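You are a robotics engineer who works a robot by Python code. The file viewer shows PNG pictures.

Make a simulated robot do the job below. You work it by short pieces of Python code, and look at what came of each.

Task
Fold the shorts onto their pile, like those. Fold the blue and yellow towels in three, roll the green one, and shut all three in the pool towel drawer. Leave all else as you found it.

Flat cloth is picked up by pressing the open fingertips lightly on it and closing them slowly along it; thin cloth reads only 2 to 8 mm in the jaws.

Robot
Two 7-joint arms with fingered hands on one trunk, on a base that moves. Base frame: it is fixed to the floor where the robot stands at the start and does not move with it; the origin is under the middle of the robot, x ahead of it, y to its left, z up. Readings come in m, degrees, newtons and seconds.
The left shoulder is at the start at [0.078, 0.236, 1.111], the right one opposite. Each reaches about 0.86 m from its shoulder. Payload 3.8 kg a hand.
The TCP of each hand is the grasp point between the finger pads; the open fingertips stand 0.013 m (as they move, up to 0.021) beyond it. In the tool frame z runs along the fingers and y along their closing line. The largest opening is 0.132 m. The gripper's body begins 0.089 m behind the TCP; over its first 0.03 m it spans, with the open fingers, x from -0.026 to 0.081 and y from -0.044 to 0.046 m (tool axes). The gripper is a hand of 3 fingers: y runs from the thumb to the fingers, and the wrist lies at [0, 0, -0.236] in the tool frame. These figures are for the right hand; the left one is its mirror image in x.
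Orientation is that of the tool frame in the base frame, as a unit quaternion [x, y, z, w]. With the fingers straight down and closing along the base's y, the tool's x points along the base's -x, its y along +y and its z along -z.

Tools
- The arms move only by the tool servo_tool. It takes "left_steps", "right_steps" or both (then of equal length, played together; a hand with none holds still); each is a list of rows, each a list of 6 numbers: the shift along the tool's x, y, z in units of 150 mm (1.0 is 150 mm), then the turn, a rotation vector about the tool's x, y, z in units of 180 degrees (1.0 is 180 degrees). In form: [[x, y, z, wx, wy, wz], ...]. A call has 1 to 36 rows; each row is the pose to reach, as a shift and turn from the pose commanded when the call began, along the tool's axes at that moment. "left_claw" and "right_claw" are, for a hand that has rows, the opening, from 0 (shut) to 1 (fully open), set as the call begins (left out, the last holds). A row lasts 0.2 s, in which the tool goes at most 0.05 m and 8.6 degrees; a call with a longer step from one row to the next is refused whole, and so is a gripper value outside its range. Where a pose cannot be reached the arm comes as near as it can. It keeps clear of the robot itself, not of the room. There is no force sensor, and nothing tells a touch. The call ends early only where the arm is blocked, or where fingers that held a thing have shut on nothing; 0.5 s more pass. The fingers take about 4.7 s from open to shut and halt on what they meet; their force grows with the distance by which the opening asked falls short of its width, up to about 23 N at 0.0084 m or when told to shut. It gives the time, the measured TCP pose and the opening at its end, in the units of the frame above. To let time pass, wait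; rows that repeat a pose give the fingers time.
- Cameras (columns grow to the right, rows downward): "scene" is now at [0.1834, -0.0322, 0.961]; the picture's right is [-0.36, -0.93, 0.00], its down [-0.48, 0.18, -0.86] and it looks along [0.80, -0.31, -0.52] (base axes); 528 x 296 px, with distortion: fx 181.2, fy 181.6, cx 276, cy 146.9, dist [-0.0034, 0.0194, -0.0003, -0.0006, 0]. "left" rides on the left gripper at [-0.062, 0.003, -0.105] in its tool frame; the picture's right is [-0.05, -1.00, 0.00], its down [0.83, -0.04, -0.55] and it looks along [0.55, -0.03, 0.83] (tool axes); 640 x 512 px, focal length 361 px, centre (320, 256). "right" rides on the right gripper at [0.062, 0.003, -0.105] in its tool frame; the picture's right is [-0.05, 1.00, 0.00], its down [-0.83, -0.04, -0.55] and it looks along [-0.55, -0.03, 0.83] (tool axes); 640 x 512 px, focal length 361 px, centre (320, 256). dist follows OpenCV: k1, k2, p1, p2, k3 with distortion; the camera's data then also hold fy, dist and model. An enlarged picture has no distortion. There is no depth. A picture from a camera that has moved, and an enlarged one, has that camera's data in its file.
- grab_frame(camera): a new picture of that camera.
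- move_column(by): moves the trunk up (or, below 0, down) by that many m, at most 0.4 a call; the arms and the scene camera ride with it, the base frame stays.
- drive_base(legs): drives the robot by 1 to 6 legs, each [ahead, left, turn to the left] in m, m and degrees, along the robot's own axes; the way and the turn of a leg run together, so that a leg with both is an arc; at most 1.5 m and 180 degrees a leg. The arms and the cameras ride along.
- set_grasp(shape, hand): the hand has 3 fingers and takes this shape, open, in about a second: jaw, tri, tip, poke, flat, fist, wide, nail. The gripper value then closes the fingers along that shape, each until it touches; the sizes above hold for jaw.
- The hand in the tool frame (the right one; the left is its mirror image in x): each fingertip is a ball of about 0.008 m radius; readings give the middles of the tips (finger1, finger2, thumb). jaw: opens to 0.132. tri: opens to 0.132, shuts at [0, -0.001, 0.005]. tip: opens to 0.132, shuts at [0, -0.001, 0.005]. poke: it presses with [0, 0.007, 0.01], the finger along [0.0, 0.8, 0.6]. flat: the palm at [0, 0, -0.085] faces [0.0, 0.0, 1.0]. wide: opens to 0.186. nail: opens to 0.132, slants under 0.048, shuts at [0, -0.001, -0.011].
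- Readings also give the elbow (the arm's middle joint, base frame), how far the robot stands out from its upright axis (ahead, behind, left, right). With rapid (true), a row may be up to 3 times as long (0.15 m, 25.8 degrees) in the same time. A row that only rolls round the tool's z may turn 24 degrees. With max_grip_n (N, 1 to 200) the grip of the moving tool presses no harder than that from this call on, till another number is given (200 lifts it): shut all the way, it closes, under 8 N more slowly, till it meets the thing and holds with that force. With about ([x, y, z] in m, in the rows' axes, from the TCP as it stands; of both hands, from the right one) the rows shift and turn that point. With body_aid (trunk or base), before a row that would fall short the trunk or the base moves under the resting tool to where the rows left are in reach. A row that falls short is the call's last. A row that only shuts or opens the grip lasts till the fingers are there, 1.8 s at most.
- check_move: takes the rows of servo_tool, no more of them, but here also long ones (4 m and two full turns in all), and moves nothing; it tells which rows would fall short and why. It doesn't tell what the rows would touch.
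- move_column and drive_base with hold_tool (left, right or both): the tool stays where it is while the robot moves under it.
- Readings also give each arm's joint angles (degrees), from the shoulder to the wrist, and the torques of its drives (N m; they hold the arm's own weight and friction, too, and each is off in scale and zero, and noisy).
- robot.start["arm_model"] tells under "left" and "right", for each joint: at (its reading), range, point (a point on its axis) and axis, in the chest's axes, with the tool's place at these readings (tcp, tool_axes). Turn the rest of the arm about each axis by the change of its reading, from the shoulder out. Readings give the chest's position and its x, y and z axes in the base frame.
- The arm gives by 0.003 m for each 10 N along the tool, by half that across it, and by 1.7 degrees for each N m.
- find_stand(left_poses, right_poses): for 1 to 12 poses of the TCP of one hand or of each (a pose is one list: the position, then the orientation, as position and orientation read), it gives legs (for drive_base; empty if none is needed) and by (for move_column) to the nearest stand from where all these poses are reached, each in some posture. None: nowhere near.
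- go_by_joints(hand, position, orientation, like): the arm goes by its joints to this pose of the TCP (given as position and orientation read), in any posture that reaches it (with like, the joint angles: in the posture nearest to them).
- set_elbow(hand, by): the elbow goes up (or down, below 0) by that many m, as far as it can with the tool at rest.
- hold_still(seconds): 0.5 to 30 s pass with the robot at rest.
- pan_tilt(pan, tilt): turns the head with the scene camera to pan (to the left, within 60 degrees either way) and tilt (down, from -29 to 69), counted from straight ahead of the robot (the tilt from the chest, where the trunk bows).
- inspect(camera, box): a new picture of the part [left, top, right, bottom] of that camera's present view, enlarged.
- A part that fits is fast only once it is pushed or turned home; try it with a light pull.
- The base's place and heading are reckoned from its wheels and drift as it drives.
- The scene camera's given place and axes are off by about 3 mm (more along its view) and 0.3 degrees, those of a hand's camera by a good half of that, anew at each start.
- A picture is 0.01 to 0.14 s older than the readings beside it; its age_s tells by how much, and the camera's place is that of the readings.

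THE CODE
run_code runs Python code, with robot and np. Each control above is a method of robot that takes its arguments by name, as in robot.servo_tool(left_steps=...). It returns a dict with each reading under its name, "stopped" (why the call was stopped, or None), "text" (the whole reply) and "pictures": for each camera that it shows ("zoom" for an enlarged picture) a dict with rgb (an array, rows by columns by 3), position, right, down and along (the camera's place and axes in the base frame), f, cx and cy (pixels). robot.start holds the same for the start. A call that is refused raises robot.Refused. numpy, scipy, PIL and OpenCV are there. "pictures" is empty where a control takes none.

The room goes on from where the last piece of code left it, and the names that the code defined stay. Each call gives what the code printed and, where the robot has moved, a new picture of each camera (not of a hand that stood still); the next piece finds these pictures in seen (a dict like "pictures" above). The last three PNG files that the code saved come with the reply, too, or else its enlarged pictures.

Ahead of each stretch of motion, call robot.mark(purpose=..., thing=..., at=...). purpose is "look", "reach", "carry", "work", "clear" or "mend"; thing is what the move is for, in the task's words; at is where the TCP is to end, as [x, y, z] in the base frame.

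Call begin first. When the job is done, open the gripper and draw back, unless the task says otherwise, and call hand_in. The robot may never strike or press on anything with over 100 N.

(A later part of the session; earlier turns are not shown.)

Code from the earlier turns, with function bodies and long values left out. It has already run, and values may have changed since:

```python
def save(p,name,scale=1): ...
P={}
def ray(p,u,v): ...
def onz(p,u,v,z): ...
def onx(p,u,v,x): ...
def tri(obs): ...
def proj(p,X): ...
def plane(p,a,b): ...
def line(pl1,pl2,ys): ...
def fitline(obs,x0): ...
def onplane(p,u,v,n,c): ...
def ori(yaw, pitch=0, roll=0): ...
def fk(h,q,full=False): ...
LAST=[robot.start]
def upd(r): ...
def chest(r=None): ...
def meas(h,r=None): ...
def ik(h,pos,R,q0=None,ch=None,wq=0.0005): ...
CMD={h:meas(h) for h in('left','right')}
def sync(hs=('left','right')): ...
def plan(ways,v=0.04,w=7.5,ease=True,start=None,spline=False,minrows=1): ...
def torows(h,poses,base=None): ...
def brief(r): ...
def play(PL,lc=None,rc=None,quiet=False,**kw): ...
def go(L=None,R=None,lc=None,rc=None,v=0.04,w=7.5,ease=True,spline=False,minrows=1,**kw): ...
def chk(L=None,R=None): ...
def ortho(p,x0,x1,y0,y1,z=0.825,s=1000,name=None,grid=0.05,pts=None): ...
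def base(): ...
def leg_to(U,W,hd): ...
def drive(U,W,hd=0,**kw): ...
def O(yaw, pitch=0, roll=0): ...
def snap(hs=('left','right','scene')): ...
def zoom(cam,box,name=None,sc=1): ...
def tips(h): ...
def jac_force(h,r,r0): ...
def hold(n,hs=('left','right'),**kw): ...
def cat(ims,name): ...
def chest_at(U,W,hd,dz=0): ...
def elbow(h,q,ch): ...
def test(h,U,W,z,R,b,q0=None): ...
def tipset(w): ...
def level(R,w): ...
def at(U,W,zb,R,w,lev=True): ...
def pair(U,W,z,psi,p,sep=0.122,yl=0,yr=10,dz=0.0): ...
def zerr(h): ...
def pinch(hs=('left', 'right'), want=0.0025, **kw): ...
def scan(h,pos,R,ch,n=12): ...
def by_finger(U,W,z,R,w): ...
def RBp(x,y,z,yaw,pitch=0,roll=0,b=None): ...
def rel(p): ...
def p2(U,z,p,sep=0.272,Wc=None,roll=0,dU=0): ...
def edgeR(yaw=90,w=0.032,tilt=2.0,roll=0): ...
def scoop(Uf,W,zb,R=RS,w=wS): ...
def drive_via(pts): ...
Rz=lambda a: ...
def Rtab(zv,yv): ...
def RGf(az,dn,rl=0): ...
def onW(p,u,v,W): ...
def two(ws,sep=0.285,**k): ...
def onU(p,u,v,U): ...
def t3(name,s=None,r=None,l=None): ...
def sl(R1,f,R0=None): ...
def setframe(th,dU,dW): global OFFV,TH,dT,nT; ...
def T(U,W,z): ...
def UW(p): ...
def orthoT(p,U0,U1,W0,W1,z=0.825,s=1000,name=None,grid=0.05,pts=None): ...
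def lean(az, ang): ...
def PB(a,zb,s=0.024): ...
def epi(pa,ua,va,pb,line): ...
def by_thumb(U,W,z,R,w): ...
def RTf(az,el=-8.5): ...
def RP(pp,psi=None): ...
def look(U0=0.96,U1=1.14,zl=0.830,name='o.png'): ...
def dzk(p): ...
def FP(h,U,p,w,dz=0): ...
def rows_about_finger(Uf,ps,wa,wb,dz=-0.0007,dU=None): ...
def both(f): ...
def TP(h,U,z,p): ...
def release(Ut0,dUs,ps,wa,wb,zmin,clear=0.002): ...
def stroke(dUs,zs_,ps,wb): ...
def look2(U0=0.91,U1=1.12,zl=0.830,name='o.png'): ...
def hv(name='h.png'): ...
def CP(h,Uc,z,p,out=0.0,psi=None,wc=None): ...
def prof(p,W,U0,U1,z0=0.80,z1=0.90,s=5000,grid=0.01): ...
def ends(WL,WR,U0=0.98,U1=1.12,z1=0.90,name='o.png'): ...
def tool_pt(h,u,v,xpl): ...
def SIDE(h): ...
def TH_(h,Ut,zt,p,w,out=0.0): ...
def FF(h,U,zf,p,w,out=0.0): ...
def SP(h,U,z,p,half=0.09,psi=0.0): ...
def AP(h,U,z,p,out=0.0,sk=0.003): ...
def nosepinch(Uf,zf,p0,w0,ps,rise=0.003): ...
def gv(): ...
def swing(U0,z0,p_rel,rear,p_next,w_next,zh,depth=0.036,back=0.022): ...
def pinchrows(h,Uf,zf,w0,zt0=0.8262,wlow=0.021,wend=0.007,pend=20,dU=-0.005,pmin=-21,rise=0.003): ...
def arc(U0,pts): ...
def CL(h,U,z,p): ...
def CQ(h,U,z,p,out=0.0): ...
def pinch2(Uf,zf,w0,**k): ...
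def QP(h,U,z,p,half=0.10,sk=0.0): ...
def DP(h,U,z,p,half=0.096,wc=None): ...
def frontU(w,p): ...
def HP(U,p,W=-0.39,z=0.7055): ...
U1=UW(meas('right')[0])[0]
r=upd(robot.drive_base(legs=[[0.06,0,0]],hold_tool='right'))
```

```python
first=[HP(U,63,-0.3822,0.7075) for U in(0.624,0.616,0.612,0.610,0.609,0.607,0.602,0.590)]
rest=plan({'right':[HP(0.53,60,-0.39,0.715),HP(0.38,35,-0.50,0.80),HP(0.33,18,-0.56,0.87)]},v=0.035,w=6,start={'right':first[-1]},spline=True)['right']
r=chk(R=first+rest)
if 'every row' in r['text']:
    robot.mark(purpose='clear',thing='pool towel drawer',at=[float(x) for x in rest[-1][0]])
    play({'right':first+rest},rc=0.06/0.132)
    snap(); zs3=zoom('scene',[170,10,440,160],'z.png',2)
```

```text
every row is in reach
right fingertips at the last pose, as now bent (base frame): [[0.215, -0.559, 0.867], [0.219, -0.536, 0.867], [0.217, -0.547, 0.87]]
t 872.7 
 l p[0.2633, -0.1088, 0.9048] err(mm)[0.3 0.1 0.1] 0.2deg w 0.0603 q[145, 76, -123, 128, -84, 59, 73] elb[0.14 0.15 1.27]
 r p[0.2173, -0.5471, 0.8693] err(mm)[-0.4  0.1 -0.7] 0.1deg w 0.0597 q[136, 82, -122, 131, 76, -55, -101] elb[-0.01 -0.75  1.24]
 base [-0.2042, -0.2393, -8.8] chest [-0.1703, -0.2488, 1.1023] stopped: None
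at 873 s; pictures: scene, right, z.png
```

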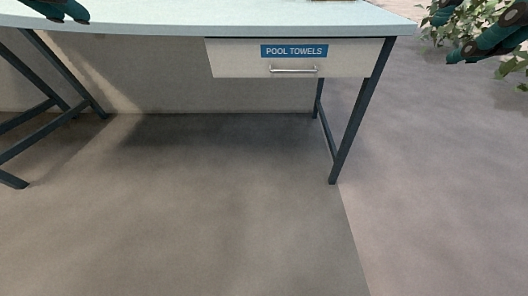

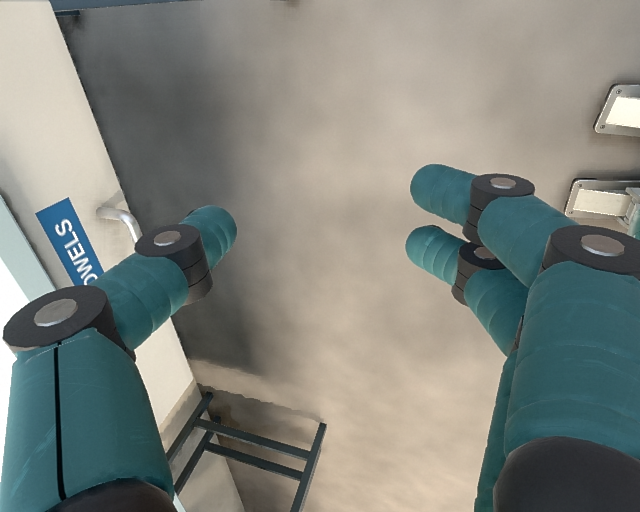

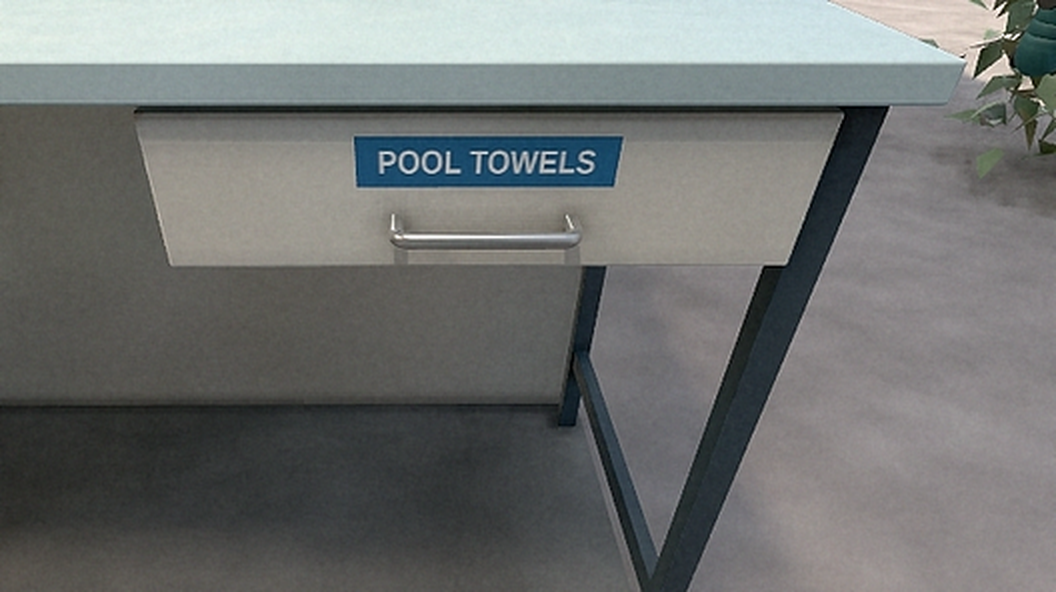

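```python
robot.mark(purpose='look',thing='pile of shorts',at=[float(x) for x in CMD['right'][0]])
upd(robot.pan_tilt(pan=0,tilt=12)); snap(('scene',))
c=proj(P['scene'],T(1.12,-0.5,0.85))[0]; print(c)
zoom('scene',[c[0]-55,c[1]-31,c[0]+55,c[1]+31],'z.png',2); save(P['scene'],'s.png',2)
```

```text
[306.0655 132.0583   1.065 ]
at 874 s; pictures: scene, z.png, s.png
```

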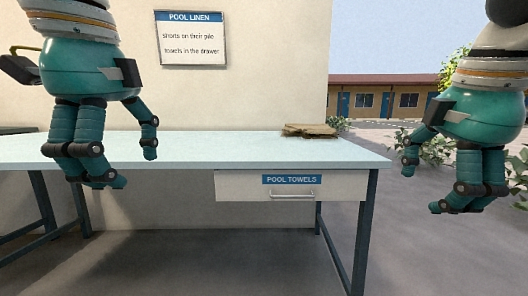

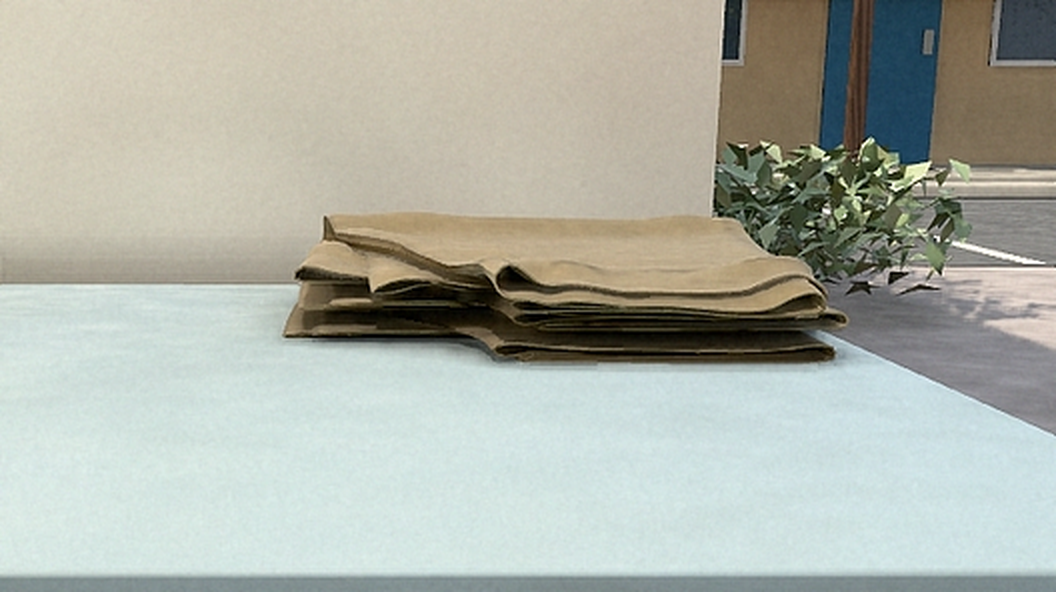

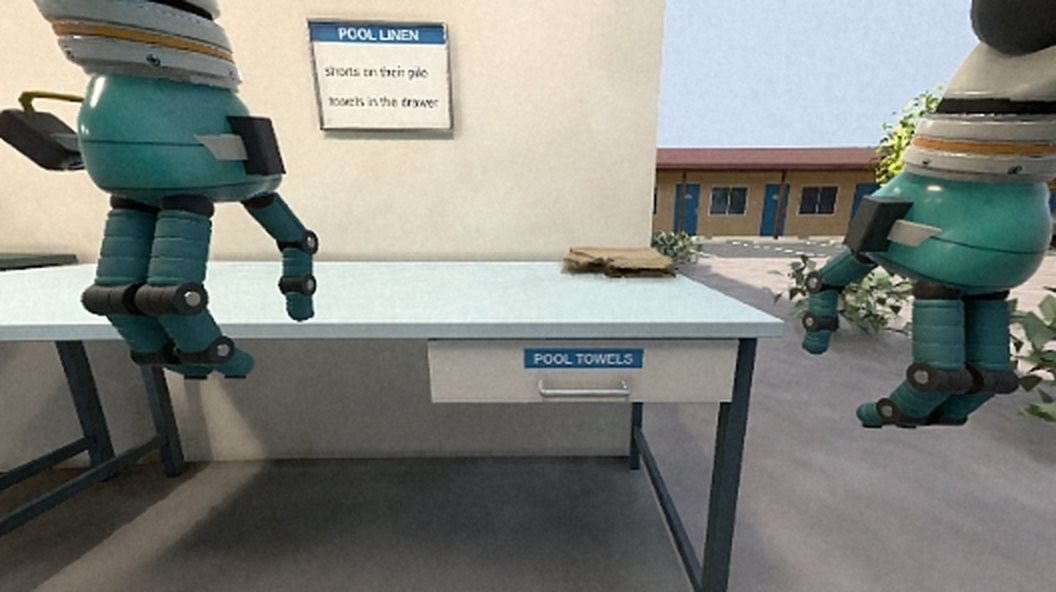

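Request:
hand_in()

```text
Handed in.
```

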